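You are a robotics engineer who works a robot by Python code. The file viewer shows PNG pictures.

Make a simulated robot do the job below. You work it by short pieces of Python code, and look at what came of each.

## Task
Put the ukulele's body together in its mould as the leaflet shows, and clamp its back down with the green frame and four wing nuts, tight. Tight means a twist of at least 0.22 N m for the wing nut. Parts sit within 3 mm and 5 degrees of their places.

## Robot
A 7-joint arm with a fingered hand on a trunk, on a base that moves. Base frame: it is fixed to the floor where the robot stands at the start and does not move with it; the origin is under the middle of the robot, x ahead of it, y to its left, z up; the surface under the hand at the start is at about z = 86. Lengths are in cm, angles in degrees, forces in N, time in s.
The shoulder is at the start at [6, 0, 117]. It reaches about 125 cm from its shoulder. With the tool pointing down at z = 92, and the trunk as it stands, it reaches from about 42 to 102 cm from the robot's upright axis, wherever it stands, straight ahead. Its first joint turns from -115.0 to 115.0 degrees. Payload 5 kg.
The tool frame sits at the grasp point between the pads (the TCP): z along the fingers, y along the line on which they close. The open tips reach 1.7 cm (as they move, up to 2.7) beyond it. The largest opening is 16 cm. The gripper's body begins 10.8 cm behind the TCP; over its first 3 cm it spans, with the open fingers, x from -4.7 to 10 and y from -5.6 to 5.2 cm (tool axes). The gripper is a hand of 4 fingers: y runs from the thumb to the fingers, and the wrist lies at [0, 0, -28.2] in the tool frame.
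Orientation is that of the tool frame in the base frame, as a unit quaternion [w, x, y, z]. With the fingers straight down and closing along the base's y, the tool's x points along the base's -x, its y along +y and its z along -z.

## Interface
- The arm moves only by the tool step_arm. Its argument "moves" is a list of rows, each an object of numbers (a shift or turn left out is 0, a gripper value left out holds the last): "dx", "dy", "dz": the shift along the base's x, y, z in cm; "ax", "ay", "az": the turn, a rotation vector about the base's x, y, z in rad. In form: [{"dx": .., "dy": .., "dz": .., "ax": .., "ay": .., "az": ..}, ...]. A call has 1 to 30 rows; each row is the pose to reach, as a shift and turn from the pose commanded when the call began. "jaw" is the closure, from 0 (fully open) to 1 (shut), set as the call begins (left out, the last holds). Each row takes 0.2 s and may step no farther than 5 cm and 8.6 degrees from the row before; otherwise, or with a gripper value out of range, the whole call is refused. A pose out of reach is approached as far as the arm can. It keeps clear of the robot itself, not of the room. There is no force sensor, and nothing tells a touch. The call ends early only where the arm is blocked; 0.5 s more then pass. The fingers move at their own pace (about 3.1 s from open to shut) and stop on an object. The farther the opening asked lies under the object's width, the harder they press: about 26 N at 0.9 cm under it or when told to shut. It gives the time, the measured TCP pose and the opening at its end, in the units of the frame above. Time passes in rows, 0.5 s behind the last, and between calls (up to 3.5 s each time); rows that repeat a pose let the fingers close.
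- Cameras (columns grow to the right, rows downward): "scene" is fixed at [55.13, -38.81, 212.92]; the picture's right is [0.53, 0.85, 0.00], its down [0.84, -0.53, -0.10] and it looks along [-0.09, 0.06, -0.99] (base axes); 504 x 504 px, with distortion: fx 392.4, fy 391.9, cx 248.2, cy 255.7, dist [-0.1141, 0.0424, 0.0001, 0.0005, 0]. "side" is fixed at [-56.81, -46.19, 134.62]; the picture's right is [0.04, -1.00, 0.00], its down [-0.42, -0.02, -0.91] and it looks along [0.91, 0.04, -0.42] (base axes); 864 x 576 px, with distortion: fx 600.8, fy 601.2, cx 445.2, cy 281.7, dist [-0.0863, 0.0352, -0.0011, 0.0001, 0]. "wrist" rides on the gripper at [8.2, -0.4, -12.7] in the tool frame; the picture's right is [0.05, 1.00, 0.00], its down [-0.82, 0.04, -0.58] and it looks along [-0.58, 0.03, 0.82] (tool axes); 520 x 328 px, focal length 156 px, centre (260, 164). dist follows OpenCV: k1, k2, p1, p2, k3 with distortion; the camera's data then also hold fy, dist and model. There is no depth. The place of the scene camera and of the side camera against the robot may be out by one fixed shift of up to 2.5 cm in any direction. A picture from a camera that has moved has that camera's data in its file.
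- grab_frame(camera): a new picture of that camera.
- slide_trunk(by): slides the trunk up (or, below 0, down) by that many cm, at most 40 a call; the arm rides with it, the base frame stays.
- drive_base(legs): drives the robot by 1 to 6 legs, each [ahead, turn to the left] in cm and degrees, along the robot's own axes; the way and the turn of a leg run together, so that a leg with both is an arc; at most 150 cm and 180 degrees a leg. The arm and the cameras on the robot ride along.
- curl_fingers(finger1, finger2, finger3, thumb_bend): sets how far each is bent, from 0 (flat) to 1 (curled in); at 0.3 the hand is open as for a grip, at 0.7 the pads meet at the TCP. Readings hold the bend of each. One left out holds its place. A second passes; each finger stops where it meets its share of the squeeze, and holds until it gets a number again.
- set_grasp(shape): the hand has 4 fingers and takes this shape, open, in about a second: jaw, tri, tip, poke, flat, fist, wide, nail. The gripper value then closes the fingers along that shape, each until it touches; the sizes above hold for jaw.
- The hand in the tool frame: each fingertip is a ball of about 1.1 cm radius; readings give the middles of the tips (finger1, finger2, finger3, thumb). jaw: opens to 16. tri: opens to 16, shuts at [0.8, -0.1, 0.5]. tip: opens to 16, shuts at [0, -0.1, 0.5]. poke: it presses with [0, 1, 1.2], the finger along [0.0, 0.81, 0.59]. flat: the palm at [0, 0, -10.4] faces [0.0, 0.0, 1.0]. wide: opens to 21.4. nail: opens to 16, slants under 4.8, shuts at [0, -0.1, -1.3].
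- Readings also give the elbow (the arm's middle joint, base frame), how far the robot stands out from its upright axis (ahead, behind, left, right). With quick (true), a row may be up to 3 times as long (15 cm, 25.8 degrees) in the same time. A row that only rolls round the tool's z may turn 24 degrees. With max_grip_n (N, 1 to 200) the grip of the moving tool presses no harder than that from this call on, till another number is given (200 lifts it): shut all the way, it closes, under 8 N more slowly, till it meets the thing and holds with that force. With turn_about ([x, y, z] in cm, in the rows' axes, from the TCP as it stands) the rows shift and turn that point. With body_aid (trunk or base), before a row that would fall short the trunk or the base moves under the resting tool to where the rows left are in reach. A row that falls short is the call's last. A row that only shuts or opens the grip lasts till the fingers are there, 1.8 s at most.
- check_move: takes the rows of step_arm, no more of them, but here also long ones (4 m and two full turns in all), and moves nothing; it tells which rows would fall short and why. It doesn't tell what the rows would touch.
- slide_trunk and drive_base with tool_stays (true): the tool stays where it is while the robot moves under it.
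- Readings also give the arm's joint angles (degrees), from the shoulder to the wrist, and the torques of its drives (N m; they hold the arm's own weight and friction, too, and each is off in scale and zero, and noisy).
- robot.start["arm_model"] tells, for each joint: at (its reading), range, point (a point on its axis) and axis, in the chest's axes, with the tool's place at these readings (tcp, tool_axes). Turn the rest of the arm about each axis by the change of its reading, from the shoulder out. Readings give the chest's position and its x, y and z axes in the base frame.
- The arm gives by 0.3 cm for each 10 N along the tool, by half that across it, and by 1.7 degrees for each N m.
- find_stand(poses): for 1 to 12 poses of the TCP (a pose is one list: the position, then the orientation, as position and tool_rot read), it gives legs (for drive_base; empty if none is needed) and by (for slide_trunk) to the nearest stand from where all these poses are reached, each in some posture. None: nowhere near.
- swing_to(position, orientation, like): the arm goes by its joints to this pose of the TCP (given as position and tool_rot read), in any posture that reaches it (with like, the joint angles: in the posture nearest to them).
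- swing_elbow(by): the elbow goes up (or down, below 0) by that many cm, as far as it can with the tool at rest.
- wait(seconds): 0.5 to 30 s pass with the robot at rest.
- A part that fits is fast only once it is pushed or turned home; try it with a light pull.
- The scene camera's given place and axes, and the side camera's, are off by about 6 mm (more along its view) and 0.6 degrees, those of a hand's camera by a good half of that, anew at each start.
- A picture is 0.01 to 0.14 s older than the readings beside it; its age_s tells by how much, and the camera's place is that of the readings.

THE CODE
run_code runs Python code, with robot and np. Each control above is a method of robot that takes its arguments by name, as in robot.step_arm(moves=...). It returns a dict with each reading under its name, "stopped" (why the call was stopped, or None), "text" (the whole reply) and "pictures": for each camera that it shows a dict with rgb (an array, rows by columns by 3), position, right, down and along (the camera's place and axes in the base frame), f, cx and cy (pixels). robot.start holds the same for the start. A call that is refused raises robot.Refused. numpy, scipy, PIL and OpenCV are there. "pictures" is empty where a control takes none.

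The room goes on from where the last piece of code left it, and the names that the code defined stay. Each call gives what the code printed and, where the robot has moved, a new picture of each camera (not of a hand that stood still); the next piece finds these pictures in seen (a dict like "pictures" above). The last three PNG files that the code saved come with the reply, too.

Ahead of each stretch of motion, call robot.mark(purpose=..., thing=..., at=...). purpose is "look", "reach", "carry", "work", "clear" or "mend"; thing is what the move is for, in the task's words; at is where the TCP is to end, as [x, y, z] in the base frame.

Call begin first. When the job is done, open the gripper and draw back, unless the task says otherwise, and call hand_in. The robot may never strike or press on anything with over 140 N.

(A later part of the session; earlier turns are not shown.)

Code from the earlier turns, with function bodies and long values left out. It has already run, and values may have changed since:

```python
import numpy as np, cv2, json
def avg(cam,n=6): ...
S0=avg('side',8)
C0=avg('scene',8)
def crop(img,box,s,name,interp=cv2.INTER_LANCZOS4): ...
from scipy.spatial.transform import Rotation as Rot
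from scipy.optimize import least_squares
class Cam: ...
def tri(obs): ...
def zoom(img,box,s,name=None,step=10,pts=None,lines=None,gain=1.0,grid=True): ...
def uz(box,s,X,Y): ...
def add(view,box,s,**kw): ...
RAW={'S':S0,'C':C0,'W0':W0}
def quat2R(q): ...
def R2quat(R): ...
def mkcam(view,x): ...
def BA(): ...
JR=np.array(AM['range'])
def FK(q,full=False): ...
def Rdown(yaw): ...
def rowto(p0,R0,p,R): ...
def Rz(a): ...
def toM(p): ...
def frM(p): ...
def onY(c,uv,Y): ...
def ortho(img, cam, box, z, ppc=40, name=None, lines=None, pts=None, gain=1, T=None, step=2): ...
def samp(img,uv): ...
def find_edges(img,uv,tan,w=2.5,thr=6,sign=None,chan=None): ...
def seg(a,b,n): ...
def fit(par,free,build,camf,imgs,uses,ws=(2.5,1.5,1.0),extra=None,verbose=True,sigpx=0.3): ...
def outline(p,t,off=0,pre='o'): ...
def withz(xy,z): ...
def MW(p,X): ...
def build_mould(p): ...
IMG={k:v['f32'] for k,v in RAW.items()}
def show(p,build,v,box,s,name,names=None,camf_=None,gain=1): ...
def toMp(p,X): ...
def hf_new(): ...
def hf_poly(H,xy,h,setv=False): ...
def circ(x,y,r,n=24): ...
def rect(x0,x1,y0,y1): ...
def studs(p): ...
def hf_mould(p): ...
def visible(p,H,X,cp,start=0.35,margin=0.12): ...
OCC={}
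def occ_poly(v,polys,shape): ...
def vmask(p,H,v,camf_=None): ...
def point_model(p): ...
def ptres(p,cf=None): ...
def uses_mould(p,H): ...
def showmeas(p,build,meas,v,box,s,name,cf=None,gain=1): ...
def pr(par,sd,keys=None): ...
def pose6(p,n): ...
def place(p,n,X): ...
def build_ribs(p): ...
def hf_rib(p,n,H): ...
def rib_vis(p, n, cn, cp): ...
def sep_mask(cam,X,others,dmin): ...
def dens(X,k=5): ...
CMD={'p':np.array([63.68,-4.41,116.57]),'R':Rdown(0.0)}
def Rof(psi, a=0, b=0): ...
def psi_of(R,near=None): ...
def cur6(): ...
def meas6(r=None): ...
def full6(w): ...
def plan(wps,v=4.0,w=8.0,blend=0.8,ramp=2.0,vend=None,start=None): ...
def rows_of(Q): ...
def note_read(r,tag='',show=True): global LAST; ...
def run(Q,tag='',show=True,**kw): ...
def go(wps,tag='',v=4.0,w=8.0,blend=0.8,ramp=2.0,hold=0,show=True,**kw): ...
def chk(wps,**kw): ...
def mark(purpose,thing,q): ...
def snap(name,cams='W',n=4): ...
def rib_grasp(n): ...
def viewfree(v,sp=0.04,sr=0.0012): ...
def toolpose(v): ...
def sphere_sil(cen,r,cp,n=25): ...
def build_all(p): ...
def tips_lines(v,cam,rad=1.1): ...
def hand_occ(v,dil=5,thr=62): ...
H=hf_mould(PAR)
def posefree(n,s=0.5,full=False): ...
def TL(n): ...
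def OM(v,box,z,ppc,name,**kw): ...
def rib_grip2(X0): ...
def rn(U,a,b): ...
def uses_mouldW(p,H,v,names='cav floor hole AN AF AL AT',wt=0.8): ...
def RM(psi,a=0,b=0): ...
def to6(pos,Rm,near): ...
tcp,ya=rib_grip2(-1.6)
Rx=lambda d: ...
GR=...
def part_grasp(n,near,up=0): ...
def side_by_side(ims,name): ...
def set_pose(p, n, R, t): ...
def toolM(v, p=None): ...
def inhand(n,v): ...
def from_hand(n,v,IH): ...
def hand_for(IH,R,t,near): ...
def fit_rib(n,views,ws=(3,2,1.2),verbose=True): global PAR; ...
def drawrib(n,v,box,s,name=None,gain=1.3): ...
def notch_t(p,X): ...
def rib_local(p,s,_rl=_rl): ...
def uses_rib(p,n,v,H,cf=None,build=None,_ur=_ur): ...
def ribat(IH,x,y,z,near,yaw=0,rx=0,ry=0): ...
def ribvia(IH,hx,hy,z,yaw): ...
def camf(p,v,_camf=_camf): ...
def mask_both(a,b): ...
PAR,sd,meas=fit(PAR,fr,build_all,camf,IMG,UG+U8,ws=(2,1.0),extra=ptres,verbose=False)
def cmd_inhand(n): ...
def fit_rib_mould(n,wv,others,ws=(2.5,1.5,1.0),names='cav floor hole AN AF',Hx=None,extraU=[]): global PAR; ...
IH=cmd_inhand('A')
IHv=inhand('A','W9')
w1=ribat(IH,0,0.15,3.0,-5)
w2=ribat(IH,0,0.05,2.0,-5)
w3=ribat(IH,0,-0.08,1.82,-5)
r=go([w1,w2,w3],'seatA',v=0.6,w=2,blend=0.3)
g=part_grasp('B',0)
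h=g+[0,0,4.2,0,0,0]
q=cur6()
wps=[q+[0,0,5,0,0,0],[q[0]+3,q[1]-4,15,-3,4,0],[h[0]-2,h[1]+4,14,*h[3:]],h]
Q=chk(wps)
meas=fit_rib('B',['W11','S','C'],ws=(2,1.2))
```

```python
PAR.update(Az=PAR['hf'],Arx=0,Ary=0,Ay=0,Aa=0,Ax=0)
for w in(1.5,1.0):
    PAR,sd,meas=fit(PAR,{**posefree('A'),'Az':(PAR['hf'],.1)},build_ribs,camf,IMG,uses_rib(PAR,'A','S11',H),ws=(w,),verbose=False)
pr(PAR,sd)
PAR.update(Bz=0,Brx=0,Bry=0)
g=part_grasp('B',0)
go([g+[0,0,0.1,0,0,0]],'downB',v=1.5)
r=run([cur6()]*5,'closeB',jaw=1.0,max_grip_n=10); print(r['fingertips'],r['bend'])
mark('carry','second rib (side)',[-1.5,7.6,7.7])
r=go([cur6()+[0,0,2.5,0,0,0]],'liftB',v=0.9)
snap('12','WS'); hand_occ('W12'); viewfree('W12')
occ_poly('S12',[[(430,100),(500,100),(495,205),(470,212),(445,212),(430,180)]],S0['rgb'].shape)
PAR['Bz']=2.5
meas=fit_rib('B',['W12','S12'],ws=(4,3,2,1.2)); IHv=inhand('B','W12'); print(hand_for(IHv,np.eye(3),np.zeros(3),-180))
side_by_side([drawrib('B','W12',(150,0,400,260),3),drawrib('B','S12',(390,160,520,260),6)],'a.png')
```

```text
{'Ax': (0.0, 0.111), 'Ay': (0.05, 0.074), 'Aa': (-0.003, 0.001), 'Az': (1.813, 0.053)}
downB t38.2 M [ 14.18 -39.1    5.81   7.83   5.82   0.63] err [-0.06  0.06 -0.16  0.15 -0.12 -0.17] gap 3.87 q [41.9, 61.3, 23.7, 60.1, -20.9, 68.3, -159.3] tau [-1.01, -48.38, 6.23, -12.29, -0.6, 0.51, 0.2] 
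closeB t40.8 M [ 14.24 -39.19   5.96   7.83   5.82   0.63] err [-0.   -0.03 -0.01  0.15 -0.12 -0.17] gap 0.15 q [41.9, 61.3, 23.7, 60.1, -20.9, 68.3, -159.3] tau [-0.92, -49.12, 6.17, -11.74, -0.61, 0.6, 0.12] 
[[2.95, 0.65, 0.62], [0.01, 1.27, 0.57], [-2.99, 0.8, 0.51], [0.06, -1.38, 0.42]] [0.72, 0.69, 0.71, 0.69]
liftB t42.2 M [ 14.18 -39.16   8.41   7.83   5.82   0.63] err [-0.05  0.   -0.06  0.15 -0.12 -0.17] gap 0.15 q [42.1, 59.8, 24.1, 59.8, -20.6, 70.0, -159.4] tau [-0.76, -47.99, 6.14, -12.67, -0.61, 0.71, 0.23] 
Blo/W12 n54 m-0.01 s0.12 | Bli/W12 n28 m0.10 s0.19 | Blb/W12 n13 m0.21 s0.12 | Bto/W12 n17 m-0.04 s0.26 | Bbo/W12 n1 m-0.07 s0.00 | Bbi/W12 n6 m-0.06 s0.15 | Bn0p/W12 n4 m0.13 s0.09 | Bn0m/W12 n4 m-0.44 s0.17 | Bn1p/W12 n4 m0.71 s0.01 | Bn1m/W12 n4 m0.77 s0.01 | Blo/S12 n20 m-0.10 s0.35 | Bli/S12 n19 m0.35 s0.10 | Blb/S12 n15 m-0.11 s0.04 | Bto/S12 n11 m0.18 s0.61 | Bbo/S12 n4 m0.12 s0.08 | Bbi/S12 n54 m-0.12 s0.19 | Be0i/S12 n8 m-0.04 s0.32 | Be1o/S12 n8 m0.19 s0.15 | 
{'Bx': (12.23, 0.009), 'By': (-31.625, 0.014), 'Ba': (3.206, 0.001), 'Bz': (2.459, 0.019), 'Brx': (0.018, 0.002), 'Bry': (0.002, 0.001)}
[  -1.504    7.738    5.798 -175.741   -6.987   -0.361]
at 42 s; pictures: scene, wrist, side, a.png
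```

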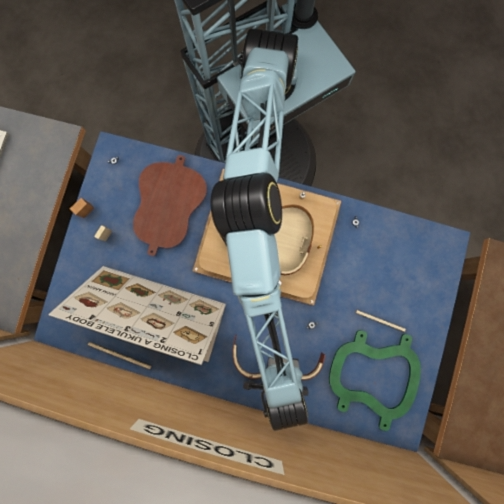

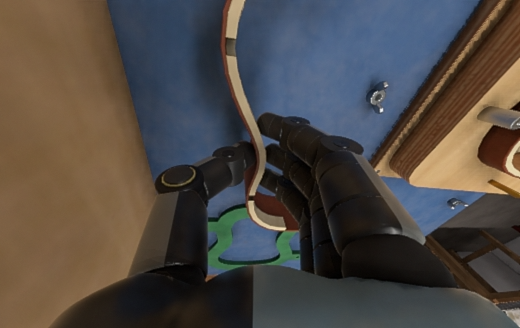

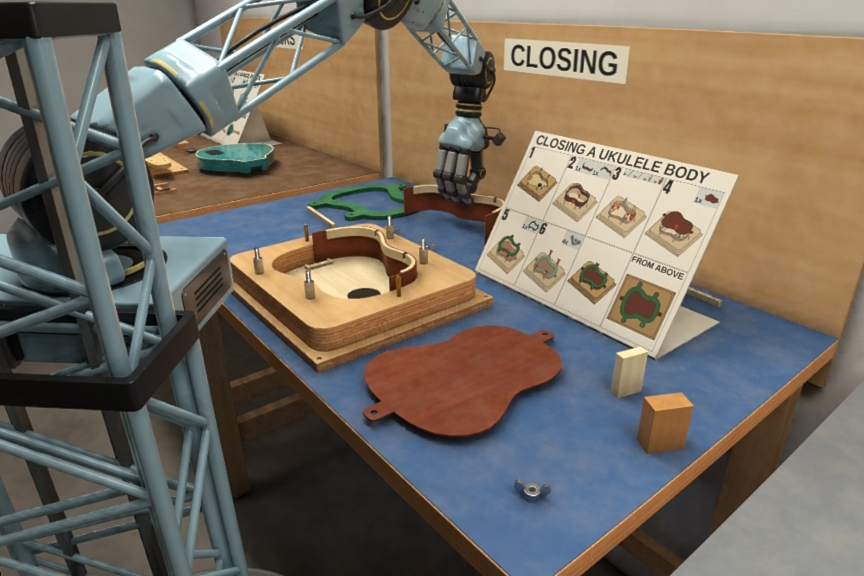

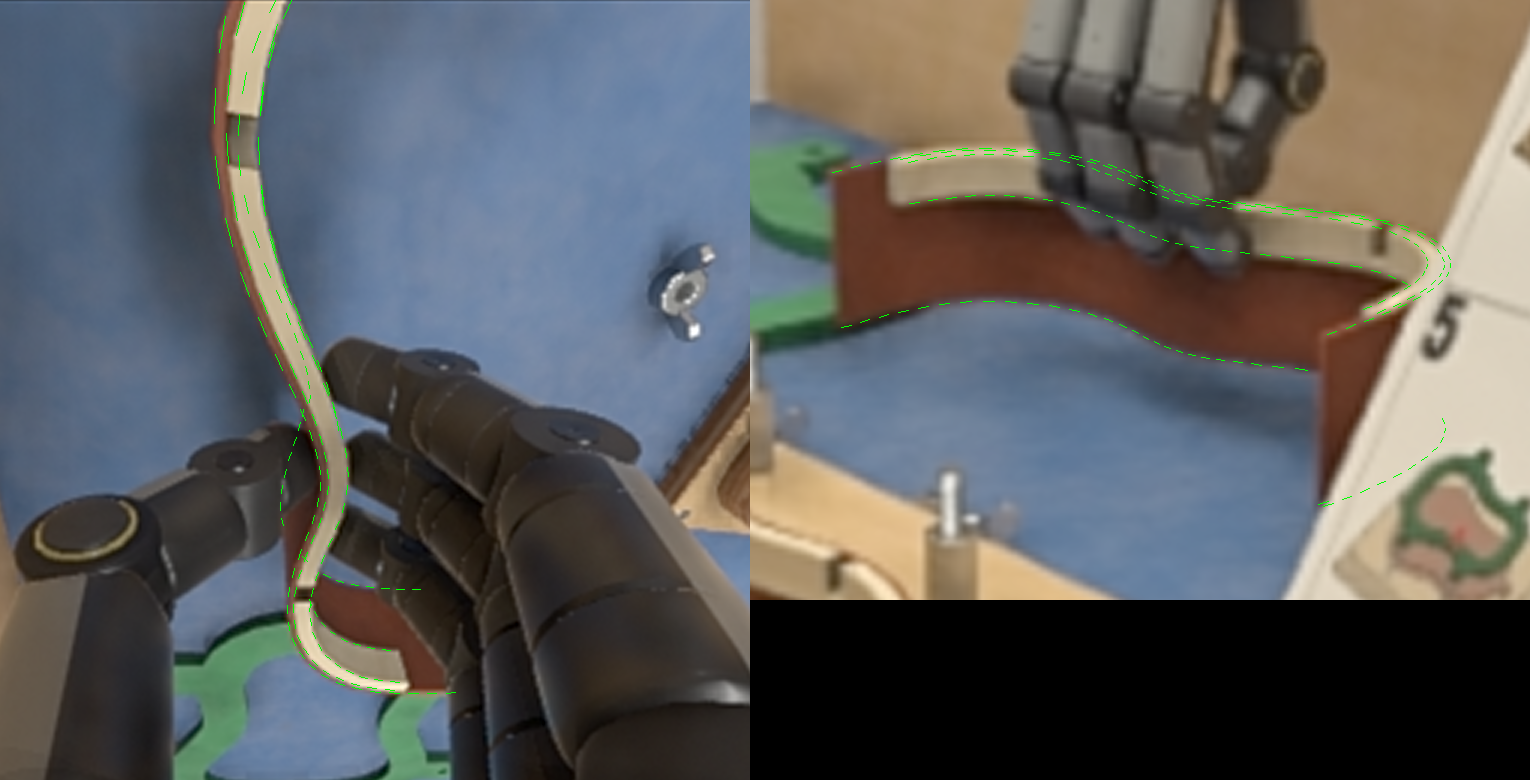

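```python
IH=cmd_inhand('B')
def pose7(w): return [*map(float,MW(PAR,w[:3])),*R2quat(Rof(*w[3:]))]
Wl=[ribat(IH,0,0.3,z,-176) for z in(1.8,7,12.5)]
print(robot.find_stand(poses=[pose7(w) for w in Wl])['text'])
print(robot.find_stand(poses=[pose7(w) for w in Wl+[full6([-7.5,11.4,10,-90]),full6([7,14,10,-90]),full6([-7.5,11.4,15,-90]),full6([42.5,-34,1,0])]])['text'])
def IK(w,chest,qi,head=0,wreg=0.002):
    p=Rz(-head)@(MW(PAR,w[:3])-np.array(chest)); R=Rz(-head)@Rof(*w[3:]); qi=np.array(qi,float)
    def f(q):
        a,b=FK(q); return np.r_[a-p,20*Rot.from_matrix(b@R.T).as_rotvec(),wreg*(q-qi)*np.array([0,0,1,0,0.3,0,0])]
    s=least_squares(f,np.clip(qi,JR[:,0]+1,JR[:,1]-1),bounds=(JR[:,0],JR[:,1])); return s.x,np.linalg.norm(s.fun[:6])
for dz in(-12,-15,-18,30,40):
    print(dz,[(lambda a:(a[0].round().astype(int).tolist(),round(a[1],1)))(IK(w,[0.1,0.07,117.04+dz],[30,10,0,130,0,40,0])) for w in Wl+[full6([-7.5,11.4,10,-180])]])
```

```text
legs: [[0.0, -90.0], [-7.5, 0.0], [0.0, 90.0]]
by: 0.0
legs: [[0.0, 45.0], [31.82, 0.0], [0.0, -45.0]]
by: -10.0
-12 [([31, -5, 1, 147, -3, 32, 17], np.float64(0.1)), ([30, -11, 0, 144, -3, 41, 17], np.float64(0.0)), ([30, -16, 0, 139, -2, 50, 16], np.float64(0.0)), ([40, -10, 0, 147, 0, 43, 8], np.float64(0.0))]
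-15 [([30, -9, 0, 145, -3, 37, 17], np.float64(0.0)), ([30, -14, 0, 141, -2, 46, 16], np.float64(0.0)), ([30, -18, 0, 137, -2, 54, 16], np.float64(0.0)), ([40, -13, 0, 145, 0, 48, 8], np.float64(0.0))]
-18 [([30, -12, 0, 143, -3, 42, 16], np.float64(0.0)), ([30, -16, 0, 139, -2, 50, 16], np.float64(0.0)), ([30, -18, 0, 133, -2, 59, 16], np.float64(0.5)), ([40, -16, 0, 142, 0, 53, 8], np.float64(0.0))]
30 [([29, 64, 0, 141, 3, -31, 13], np.float64(0.0)), ([29, 56, 0, 145, 3, -28, 12], np.float64(0.0)), ([47, 49, 17, 147, 35, -24, -25], np.float64(0.7)), ([40, 61, 0, 144, 0, -25, 8], np.float64(0.0))]
40 [([29, 77, 0, 132, 3, -35, 13], np.float64(0.0)), ([29, 70, 0, 137, 3, -34, 13], np.float64(0.0)), ([29, 63, 0, 142, 3, -31, 12], np.float64(0.0)), ([40, 74, 0, 135, 0, -30, 8], np.float64(0.0))]
at 42 s; pictures: scene, wrist, side
```

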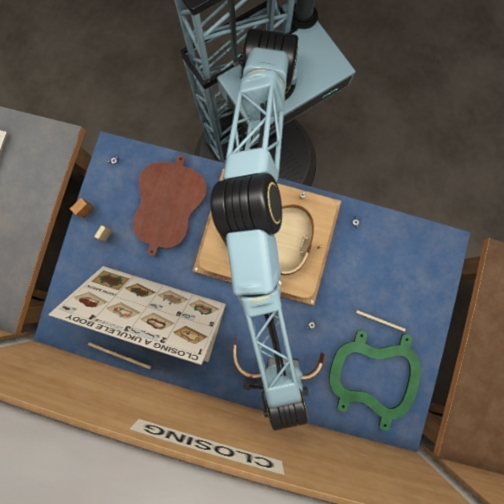

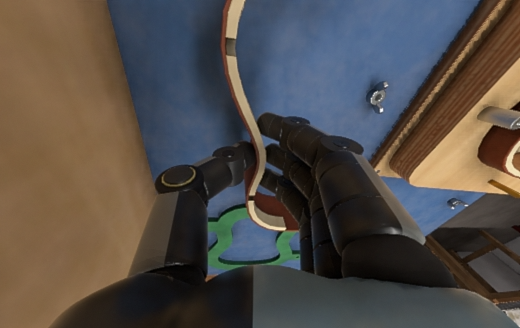

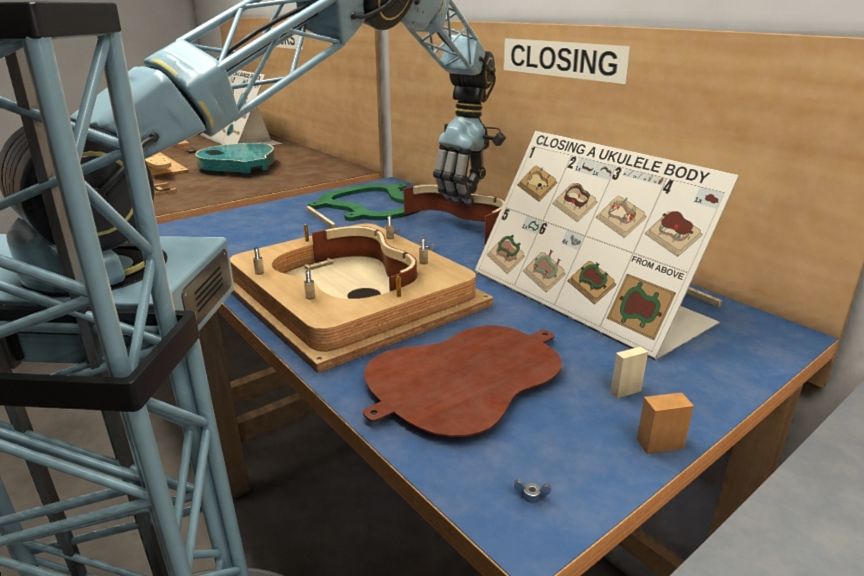

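```python
def tool_pt(v,uv,xplane):
    c=camf(PAR,v); Rt,tt=toolM(v); o=Rt.T@(toMp(PAR,c.p)-tt); d=Rt.T@(Rz(PAR['mth']).T@c.ray(np.array(uv,float))); return o+d*(xplane-o[0])/d[0]
for v,pts in {'W0':[((145.5,185.5),1.5),((152,151),1.25)],'W1':[((152,181),1.5),((205,154),1.25),((375.5,149),4.2),((326,123),4.05)],'W2':[((171,177),1.5),((222,153),1.25),((358,147),4.2),((310,121),4.05)],'W3':[((185,176),1.5),((233,154),1.25),((336,143),4.2),((290,120),4.05)]}.items():
    print(v,[tool_pt(v,uv,xp).round(2).tolist() for uv,xp in pts],RAW[v]['read']['fingertips'][0],RAW[v]['read']['fingertips'][3])
def armpts(v):
    rd=RAW[v]['read']; _,_,pts=FK(np.array(rd['joint angles']),True); return np.array(pts)+np.array(rd['chest position'])
ims=[]
for v,box,s in(('S8',(335,0,455,170),5),('S12',(400,0,520,170),5),('C11',(235,290,335,445),5.5)):
    c=camf(PAR,v); A=armpts(v); L=[c.proj(A[3:7])]+[c.proj(sphere_sil(A[5],r_,c.p)) for r_ in(4,6)]
    ims.append(zoom(IMG[v],box,s,lines=L,gain=1.5))
side_by_side(ims,'a.png')
```

```text
W0 [[1.5, -6.61, -6.0], [1.25, -8.59, -1.88]] [2.91, 9.0, 0.71] [0.0, -9.22, 0.41]
W1 [[1.5, -6.46, -5.6], [1.25, -4.38, -1.97], [4.2, 6.04, -5.33], [4.05, 4.81, -1.31]] [3.03, 3.03, 0.68] [0.04, -3.63, 0.43]
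W2 [[1.5, -5.54, -5.17], [1.25, -3.09, -1.71], [4.2, 5.15, -5.19], [4.05, 3.66, -1.06]] [2.99, 1.62, 0.61] [0.04, -1.86, 0.34]
W3 [[1.5, -4.73, -5.03], [1.25, -2.18, -1.79], [4.2, 4.09, -4.84], [4.05, 2.14, -1.06]] [2.98, -0.01, 0.2] [-0.02, -0.79, 0.31]
at 42 s; pictures: a.png
```

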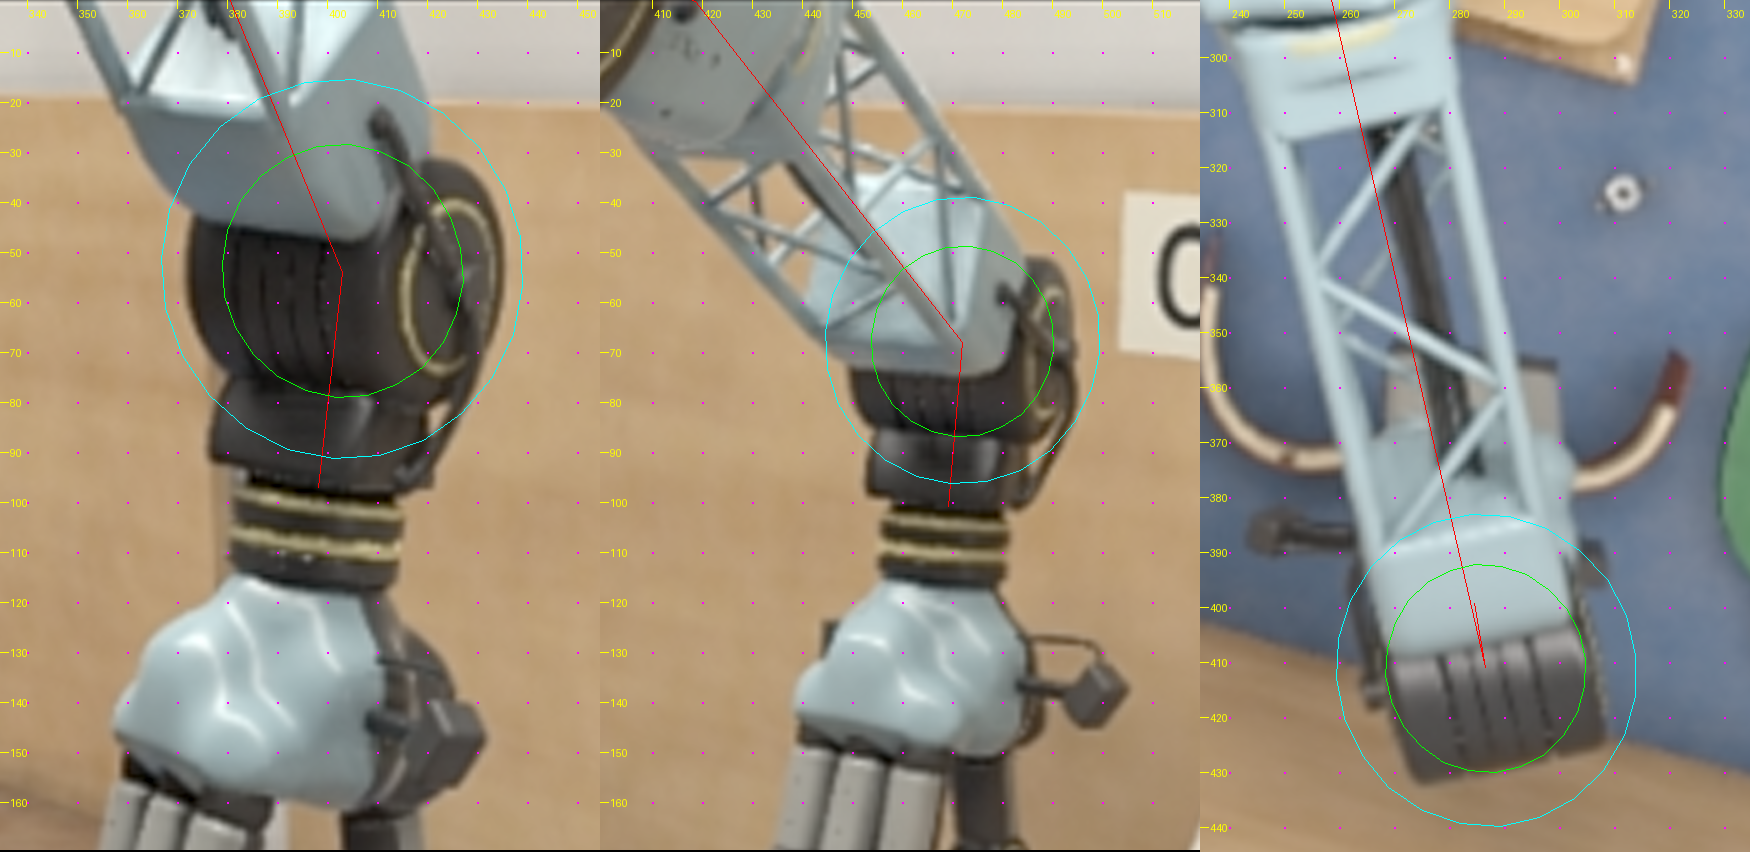

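```python
q=cur6()
def ribviaB(hx,hy,z,yaw):
    w=ribat(IH,0,0,z,yaw-176,yaw=yaw); w[:2]=hx,hy; return w
back=Rz(PAR['mth']).T@np.array([-10,0,0]); print(back)
fin=ribat(IH,0,0.5,12.3,-176); pre=fin-np.r_[back,0,0,0]
wps=[ribviaB(q[0],q[1]+1,7,183),ribviaB(q[0],q[1]+5,12.3,170),ribviaB(12,-22,12.5,120),ribviaB(9,-10,12.5,60),pre]
print(np.array(wps))
Q=chk(wps,v=3.2,w=8.2,blend=0.7)
run(Q,'carryB')
def resync(r,tag):
    CMD.update(p=np.array(r['position']),R=quat2R(r['tool_rot'])); CMD['psi']=cur6()[3]; note_read(r,tag); print(r['robot x, y, heading'],r['chest position'])
r=robot.drive_base(legs=[[-10,0]]); resync(r,'back10')
snap('13','WS'); hand_occ('W13'); viewfree('W13'); from_hand('B','W13',IHv)
c=camf(PAR,'W13'); cv_=build_mould(PAR)
side_by_side([zoom(IMG['W13'],(60,0,460,260),2.2,lines=[c.proj(cv_[k]) for k in('cav','hole')]+[c.proj(build_ribs(PAR)[k]) for k in('Blo','Ali')],grid=False),drawrib('B','S13',(240,140,440,310),4)],'a.png')
```

```text
[-7.483  6.633  0.   ]
[[  14.236  -38.159   12.868    7.004    7.002    0.896]
 [  14.236  -34.159   18.168   -5.996    7.024   -0.702]
 [  12.     -22.      18.368  -55.996    3.977   -5.832]
 [   9.     -10.      18.368 -115.996   -3.062   -6.36 ]
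 [   5.953    1.624   18.168 -175.996   -7.039   -0.528]]
27 rows: every row is in reach
carryB t47.9 M [   5.75    1.66   18.16 -176.07   -6.78   -0.35] err [-0.2   0.03 -0.01 -0.08  0.26  0.17] gap 0.15 q [14.1, 5.3, -8.8, 137.6, -3.3, 30.8, 24.5] tau [-1.8, -16.38, 0.75, -10.4, -0.61, 0.11, 0.24] 
back10 t49.3 M [  -1.8     8.43   18.06 -176.07   -7.03   -0.39] err [0. 0. 0. 0. 0. 0.] gap 0.15 q [13.9, 5.3, -8.8, 137.6, -3.7, 30.6, 24.8] tau [-0.86, -17.24, 0.33, -9.72, -0.62, -0.15, 0.15] 
[-9.72, 0.39, 0.4] [-10.16, 0.01, 116.95]
at 49 s; pictures: scene, wrist, side, a.png
```

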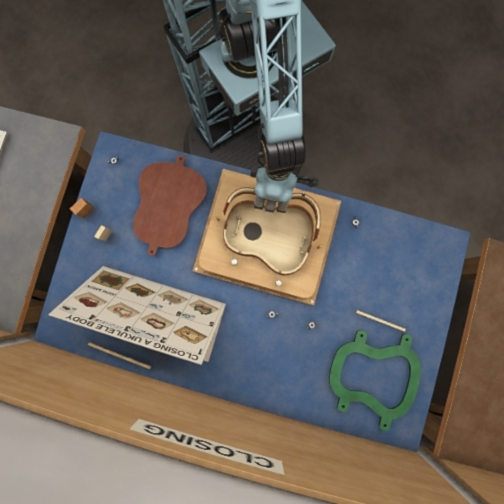

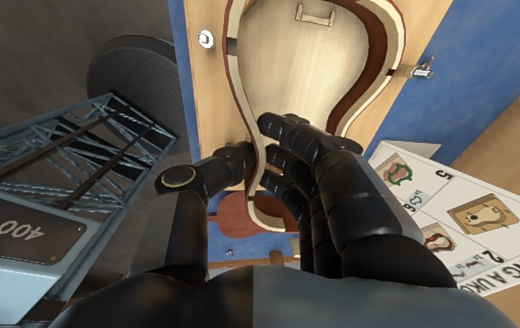

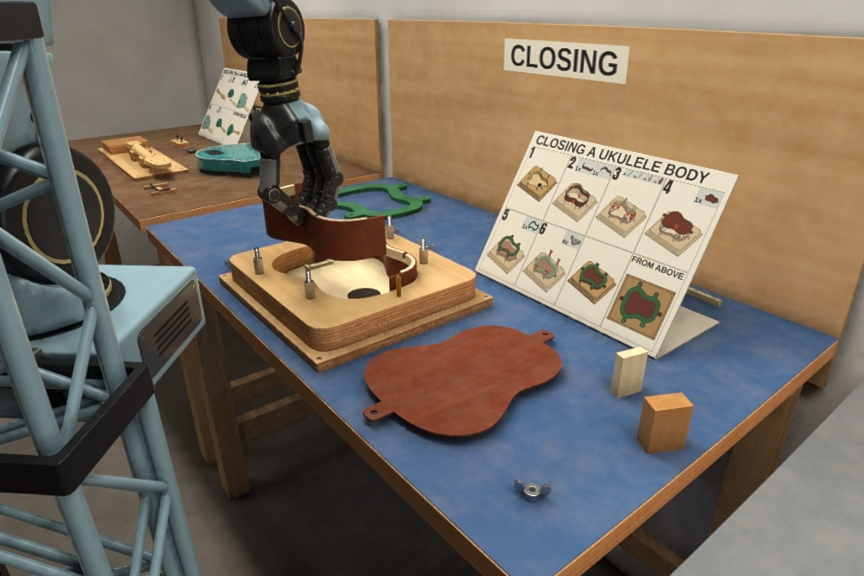

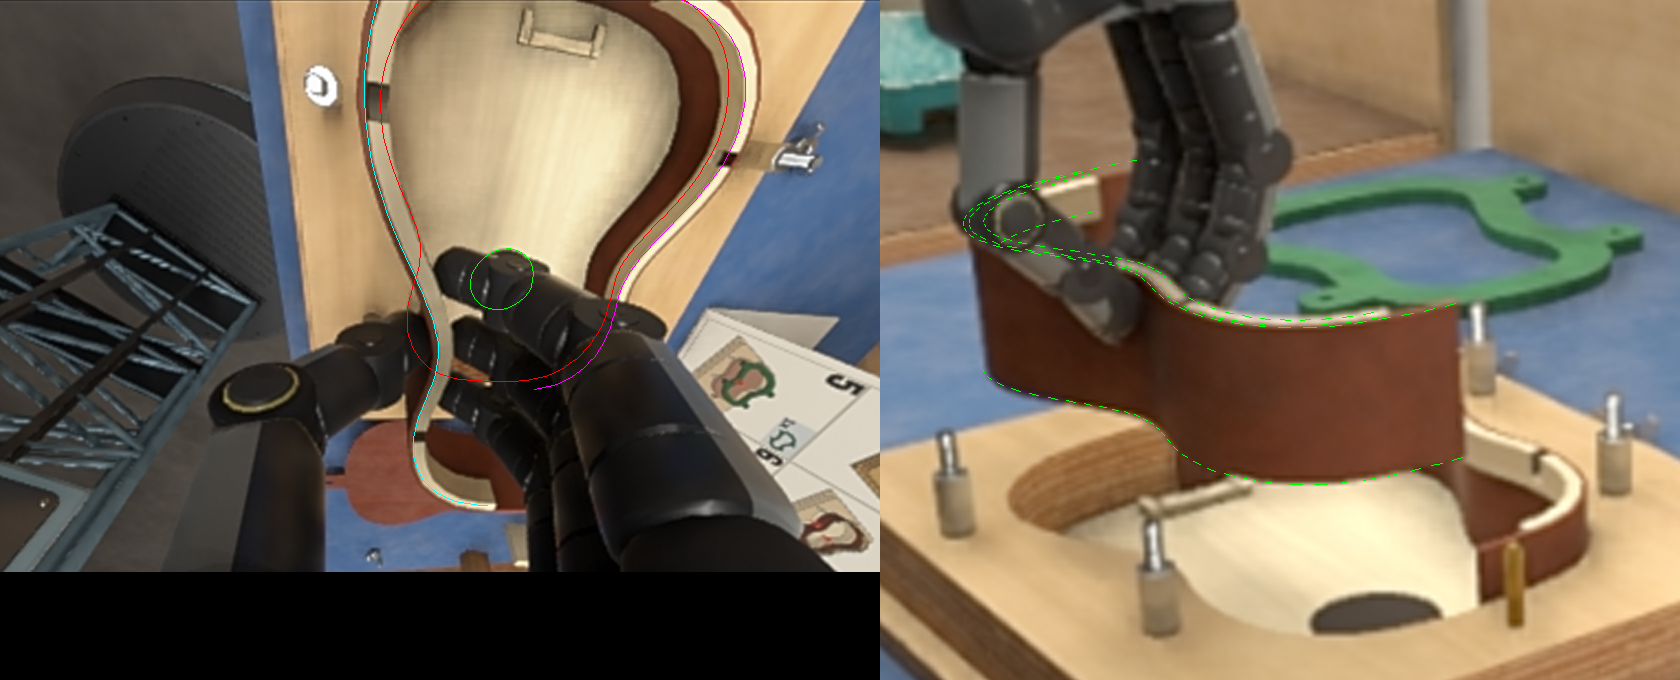

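```python
snap('13','C')
occ_poly('S13',[[(255,130),(345,130),(343,190),(325,218),(305,214),(300,228),(285,222),(255,195)]],S0['rgb'].shape)
occ_poly('C13',[[(250,130),(320,130),(320,190),(296,196),(290,214),(252,214)]],C0['rgb'].shape)
HA=H.copy(); hf_rib(PAR,'A',HA)
def fit_B(wv,others,ws=(3,2,1.2),withA=True):
    global PAR
    for it,w in enumerate(ws):
        Hh=HA.copy(); HB=H.copy()
        m=lambda X,uv:np.ones(len(X),bool)
        # hide what lies behind the held rib in this view
        c=camf(PAR,wv); cv_=build_ribs(PAR); occ=OCC[wv].copy(); o2=np.zeros_like(occ)
        for a,b in(('Bto','Bbo'),('Bli','Blb'),('Blo','Bli')):
            A_=np.clip(c.proj(cv_[a]),-2000,2000); B_=np.clip(c.proj(cv_[b]),-2000,2000)
            for i in range(len(A_)-1): cv2.fillConvexPoly(o2,np.array([A_[i],A_[i+1],B_[i+1],B_[i]]).round().astype(np.int32),1)
        o2=cv2.dilate(o2,np.ones((5,5),np.uint8))
        def nb(X,uv): return o2[np.clip(uv[:,1].round().astype(int),0,327),np.clip(uv[:,0].round().astype(int),0,519)]==0
        U=[(u[0],u[1],mask_both(u[2],nb),*u[3:]) for u in uses_mouldW(PAR,HA,wv,names='cav floor hole AN AF AL')+(uses_rib(PAR,'A',wv,H) if withA else [])]
        U+=sum([uses_rib(PAR,'B',v,H) for v in [wv]+others],[])
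        fr={**posefree('B',1.0,full=True),**viewfree(wv,0.1,0.002)}
        if withA: fr.update(Ax=(0,.05),Ay=(0,.1),Aa=(0,.004))
        PAR,sd,meas=fit(PAR,fr,build_all,camf,IMG,U,ws=(w,),verbose=False)
    pr(PAR,sd); return meas
meas=fit_B('W13',['S13','C13'])
IH=cmd_inhand('B'); IHv=inhand('B','W13')
w1=ribat(IH,0,0.42,9.3,-176); w2=ribat(IH,0,0.42,6.5,-176); print(cur6(),w1,w2)
r=go([w1,w2],'lowerB',v=1.0,w=2,blend=0.3)
snap('14','WSC'); hand_occ('W14'); viewfree('W14'); from_hand('B','W14',IHv)
occ_poly('S14',[[(258,130),(348,130),(346,222),(328,250),(308,246),(303,260),(288,254),(258,227)]],S0['rgb'].shape)
OCC['C14']=np.roll(OCC['C13'],4,0)|OCC['C13']
meas=fit_B('W14',['S14','C14'])
side_by_side([showmeas(PAR,build_all,meas,'W14',(180,0,460,260),2.8,None),drawrib('B','S14',(250,200,430,320),5)],'a.png')
```

```text
{'Bx': (-0.309, 0.012), 'By': (0.506, 0.015), 'Ba': (-0.011, 0.001), 'Bz': (12.381, 0.019), 'Brx': (-0.003, 0.002), 'Bry': (0.016, 0.001), 'W13dx': (0.033, 0.024), 'W13dy': (-0.113, 0.019), 'W13dz': (-0.023, 0.018), 'W13rx': (-0.002, 0.001), 'W13ry': (-0.0, 0.001), 'W13rz': (0.001, 0.001), 'Ax': (-0.024, 0.019), 'Ay': (0.031, 0.015), 'Aa': (-0.003, 0.002)}
[  -1.802    8.433   18.058 -176.075   -7.034   -0.388] [  -1.67     8.314   14.974 -175.498   -6.87    -1.366] [  -1.67     8.314   12.174 -175.498   -6.87    -1.366]
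lowerB t51.2 M [  -1.57    8.27   12.2  -175.67   -7.26   -1.43] err [ 0.1  -0.04  0.02 -0.17 -0.39 -0.06] gap 0.24 q [15.5, 12.0, -8.0, 140.1, -0.2, 20.8, 20.9] tau [-0.3, -20.82, 0.08, -7.29, -0.56, 0.06, 0.17] 
{'Bx': (0.142, 0.013), 'By': (0.347, 0.013), 'Ba': (0.004, 0.001), 'Bz': (6.606, 0.019), 'Brx': (-0.021, 0.002), 'Bry': (-0.008, 0.001), 'W14dx': (0.09, 0.022), 'W14dy': (0.035, 0.019), 'W14dz': (0.014, 0.016), 'W14rx': (-0.002, 0.001), 'W14ry': (-0.001, 0.001), 'W14rz': (-0.002, 0.001), 'Ax': (-0.027, 0.02), 'Ay': (0.008, 0.016), 'Aa': (-0.002, 0.002)}
at 51 s; pictures: scene, wrist, side, a.png
```

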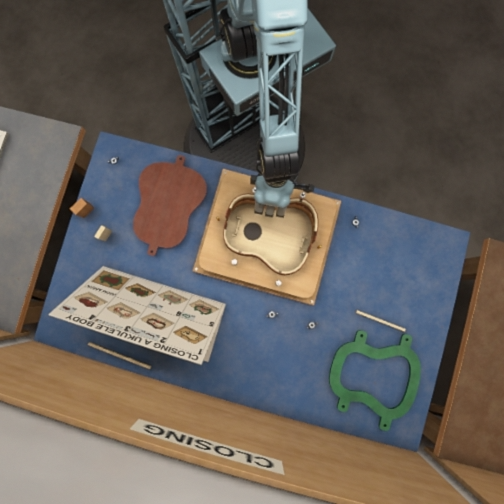

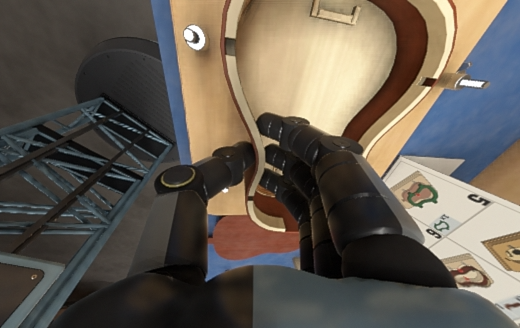

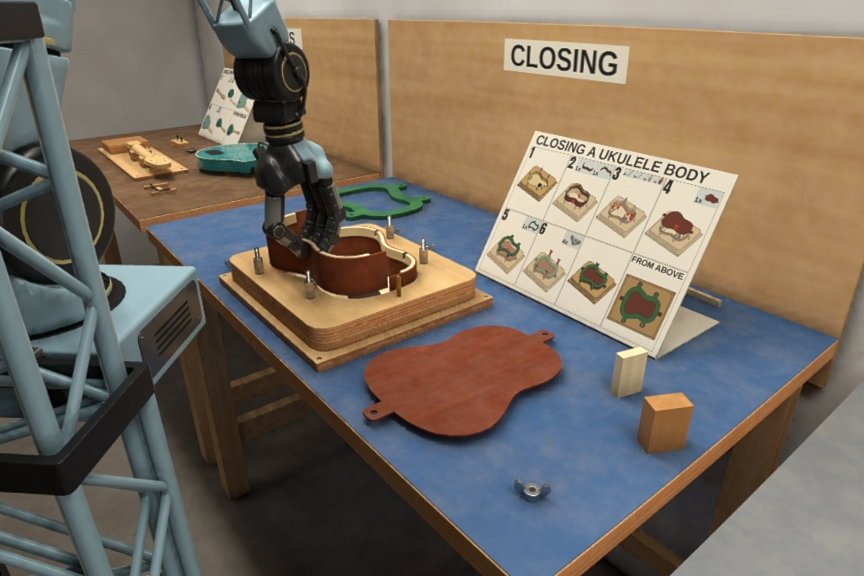

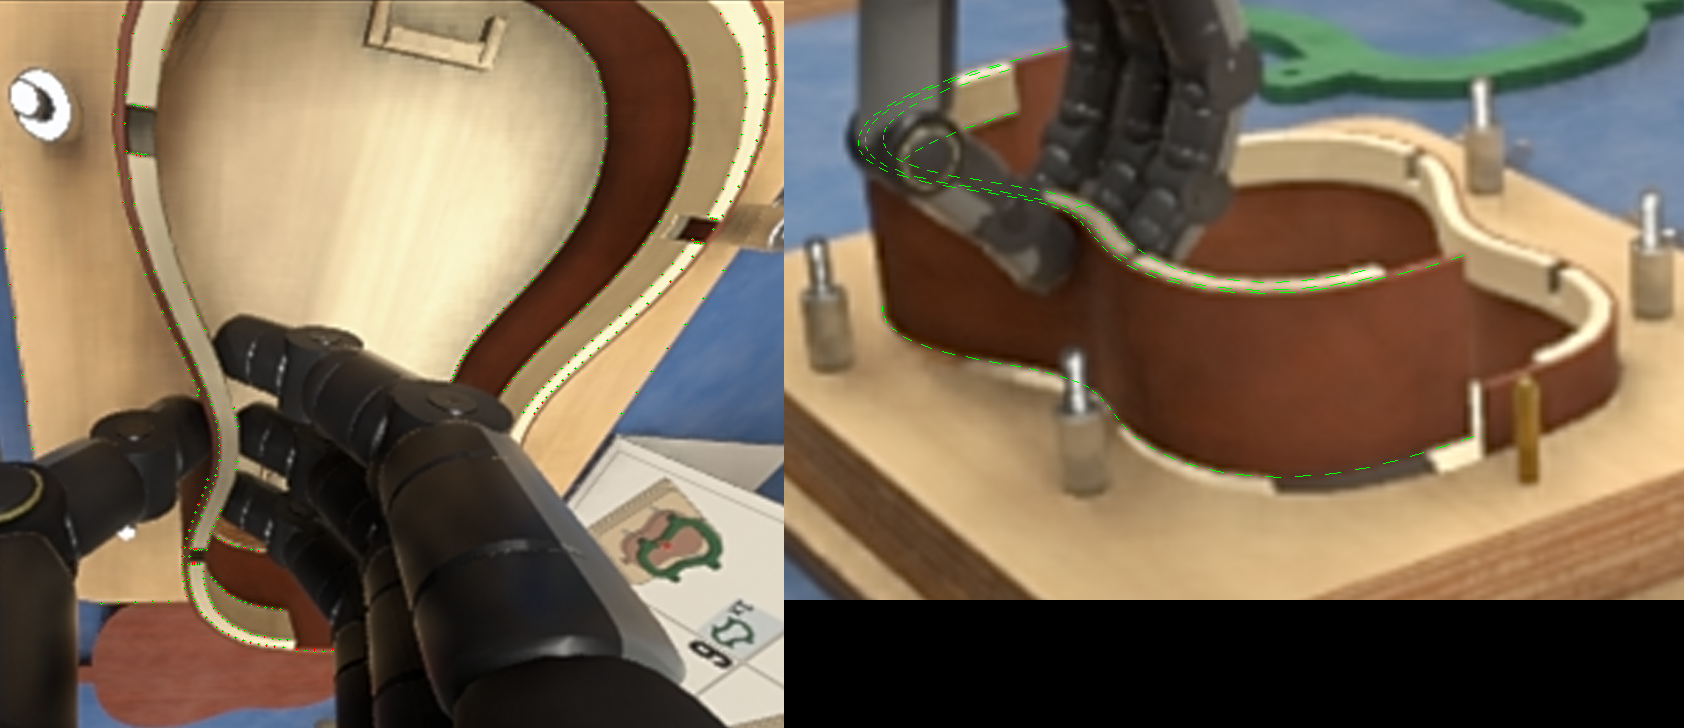

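```python
IH=cmd_inhand('B'); IHv=inhand('B','W14')
w1=ribat(IH,0,-0.03,6.1,-176); print(cur6(),w1)
r=go([w1],'alignB',v=0.3,w=0.7,hold=2)
snap('15','WSC'); hand_occ('W15'); viewfree('W15'); from_hand('B','W15',IHv)
OCC['S15']=np.roll(OCC['S14'],3,0); OCC['C15']=OCC['C14']
meas=fit_B('W15',['S15','C15'],ws=(2,1.5,1.0))
side_by_side([drawrib('B','S15',(250,200,430,320),5),zoom(IMG['S15'],(360,240,420,310),8)],'a.png')
```

```text
[  -1.67     8.314   12.174 -175.498   -6.87    -1.366] [  -1.736    7.823   11.85  -175.721   -5.653   -0.899]
alignB t52.5 M [  -1.55    7.75   11.83 -175.71   -5.73   -0.85] err [ 0.19 -0.07 -0.02  0.01 -0.08  0.05] gap 0.24 q [16.4, 13.3, -7.7, 138.7, 0.6, 22.5, 19.7] tau [-0.46, -20.72, 0.13, -8.04, -0.72, 0.13, 0.31] 
{'Bx': (-0.035, 0.013), 'By': (-0.006, 0.014), 'Ba': (0.002, 0.001), 'Bz': (6.12, 0.019), 'Brx': (0.003, 0.002), 'Bry': (0.001, 0.001), 'W15dx': (0.031, 0.025), 'W15dy': (-0.09, 0.02), 'W15dz': (0.04, 0.016), 'W15rx': (-0.003, 0.001), 'W15ry': (-0.001, 0.001), 'W15rz': (0.001, 0.001), 'Ax': (-0.049, 0.021), 'Ay': (-0.03, 0.016), 'Aa': (-0.001, 0.002)}
at 53 s; pictures: scene, wrist, side, a.png
```

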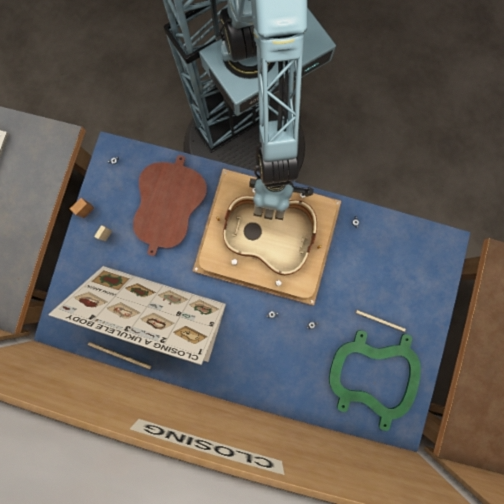

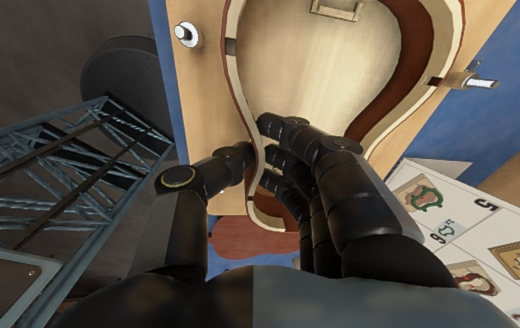

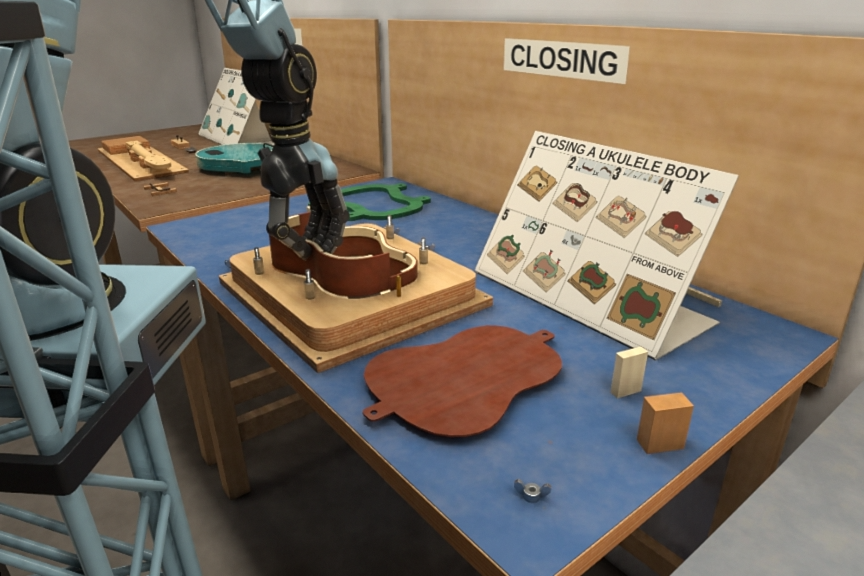

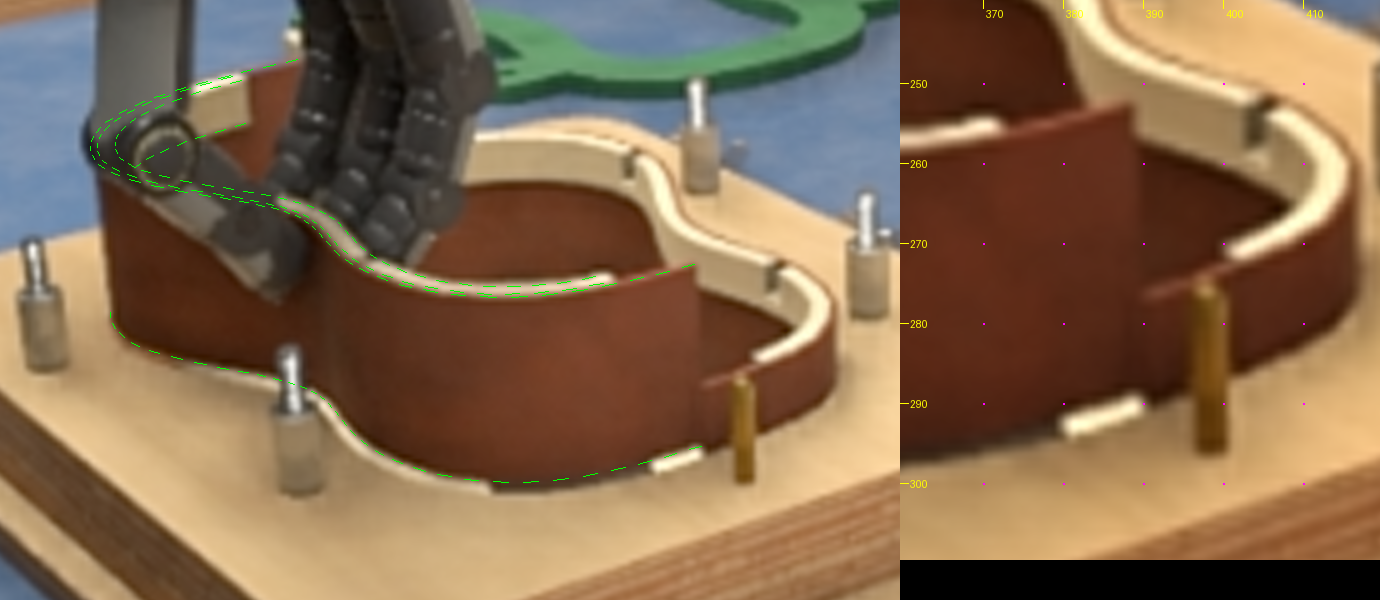

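```python
IH=cmd_inhand('B'); IHv=inhand('B','W15')
r=go([ribat(IH,-0.02,-0.02,5.0,-176)],'enterB',v=0.35,w=0.7)
snap('16','WS'); hand_occ('W16'); viewfree('W16'); from_hand('B','W16',IHv); OCC['S16']=np.roll(OCC['S15'],6,0)
meas=fit_B('W16',['S16'],ws=(2.5,1.5,1.0))
ok=PAR['Bz']<5.25 and abs(PAR['Brx'])<0.02 and abs(PAR['Bry'])<0.015
print(ok)
if ok:
    IH=cmd_inhand('B'); IHv=inhand('B','W16')
    r=go([ribat(IH,-0.02,0.02,2.05,-176)],'seatB',v=0.6,w=0.7)
    snap('17','WS'); hand_occ('W17'); viewfree('W17'); from_hand('B','W17',IHv); OCC['S17']=np.roll(OCC['S16'],16,0)
    meas=fit_B('W17',['S17'],ws=(2.5,1.5,1.0))
```

```text
enterB t54.0 M [  -1.57    7.68   10.81 -175.71   -5.73   -0.85] err [ 0.13 -0.15  0.11  0.13  0.12  0.07] gap 0.18 q [16.6, 14.7, -7.4, 138.9, 1.0, 20.8, 19.4] tau [-1.1, -21.65, 0.56, -7.1, -0.62, -0.01, 0.03] 
{'Bx': (0.041, 0.033), 'By': (-0.22, 0.021), 'Ba': (0.001, 0.002), 'Bz': (5.331, 0.038), 'Brx': (-0.028, 0.003), 'Bry': (-0.01, 0.002), 'W16dx': (-0.078, 0.032), 'W16dy': (0.052, 0.029), 'W16dz': (-0.02, 0.018), 'W16rx': (-0.003, 0.001), 'W16ry': (0.001, 0.001), 'W16rz': (0.002, 0.001), 'Ax': (-0.021, 0.033), 'Ay': (-0.109, 0.017), 'Aa': (-0.003, 0.002)}
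False
at 54 s; pictures: scene, wrist, side
```

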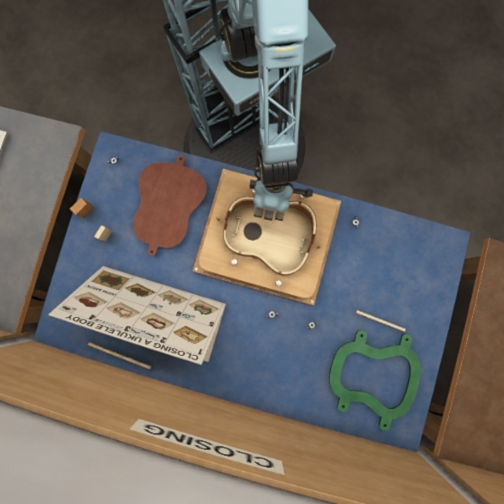

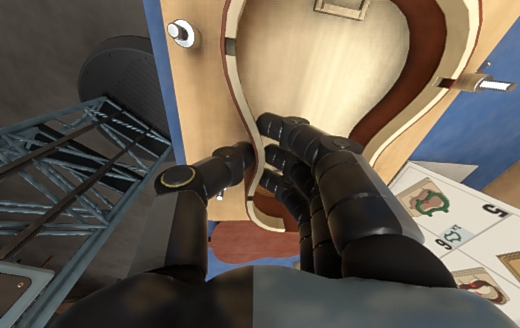

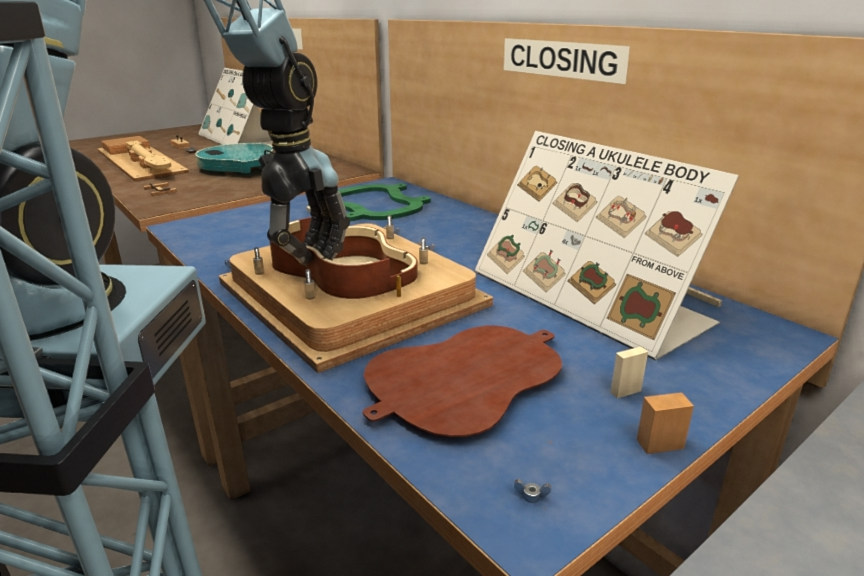

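```python
side_by_side([drawrib('B','S16',(250,200,430,320),5),zoom(np.clip(128+3*(IMG['W16']-IMG['W15']),0,255),(200,0,330,240),2.5),zoom(IMG['S16'],(360,240,420,310),8)],'a.png')
```

```text
at 54 s; pictures: a.png
```

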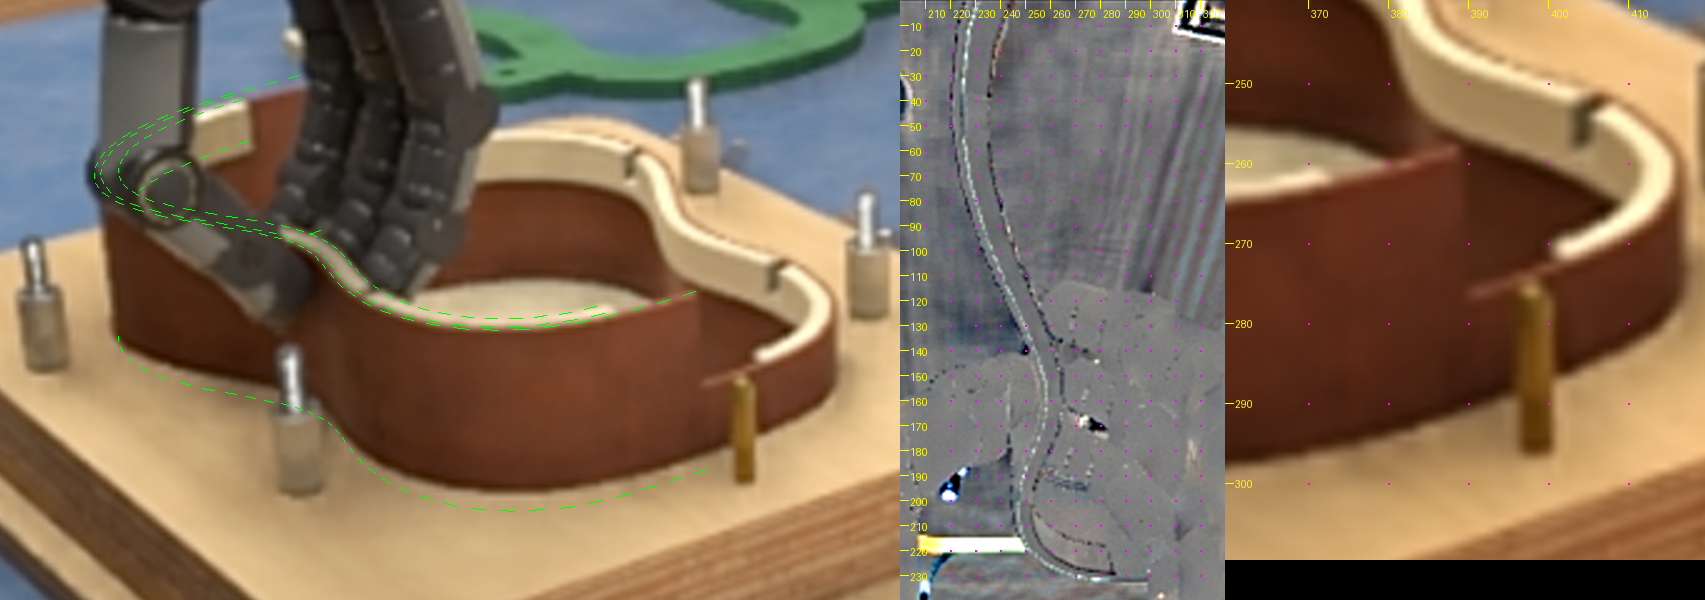

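```python
r=go([ribat(IH,-0.02,0.05,2.0,-176)],'seatB',v=0.6,w=0.7)
snap('17','WS')
side_by_side([zoom(IMG['S17'],(250,200,430,320),5),zoom(np.clip(128+3*(IMG['W17']-IMG['W15']),0,255),(200,0,330,240),2.5)],'a.png')
```

```text
seatB t55.9 M [  -1.58    7.86    8.07 -175.56   -5.62   -0.89] err [ 0.13 -0.04  0.37  0.29  0.23  0.02] gap 0.34 q [17.2, 18.2, -6.7, 139.5, 1.9, 16.9, 18.6] tau [0.24, -19.38, 0.25, -7.76, -0.56, -1.04, 0.17]
at 56 s; pictures: scene, wrist, side, a.png
```

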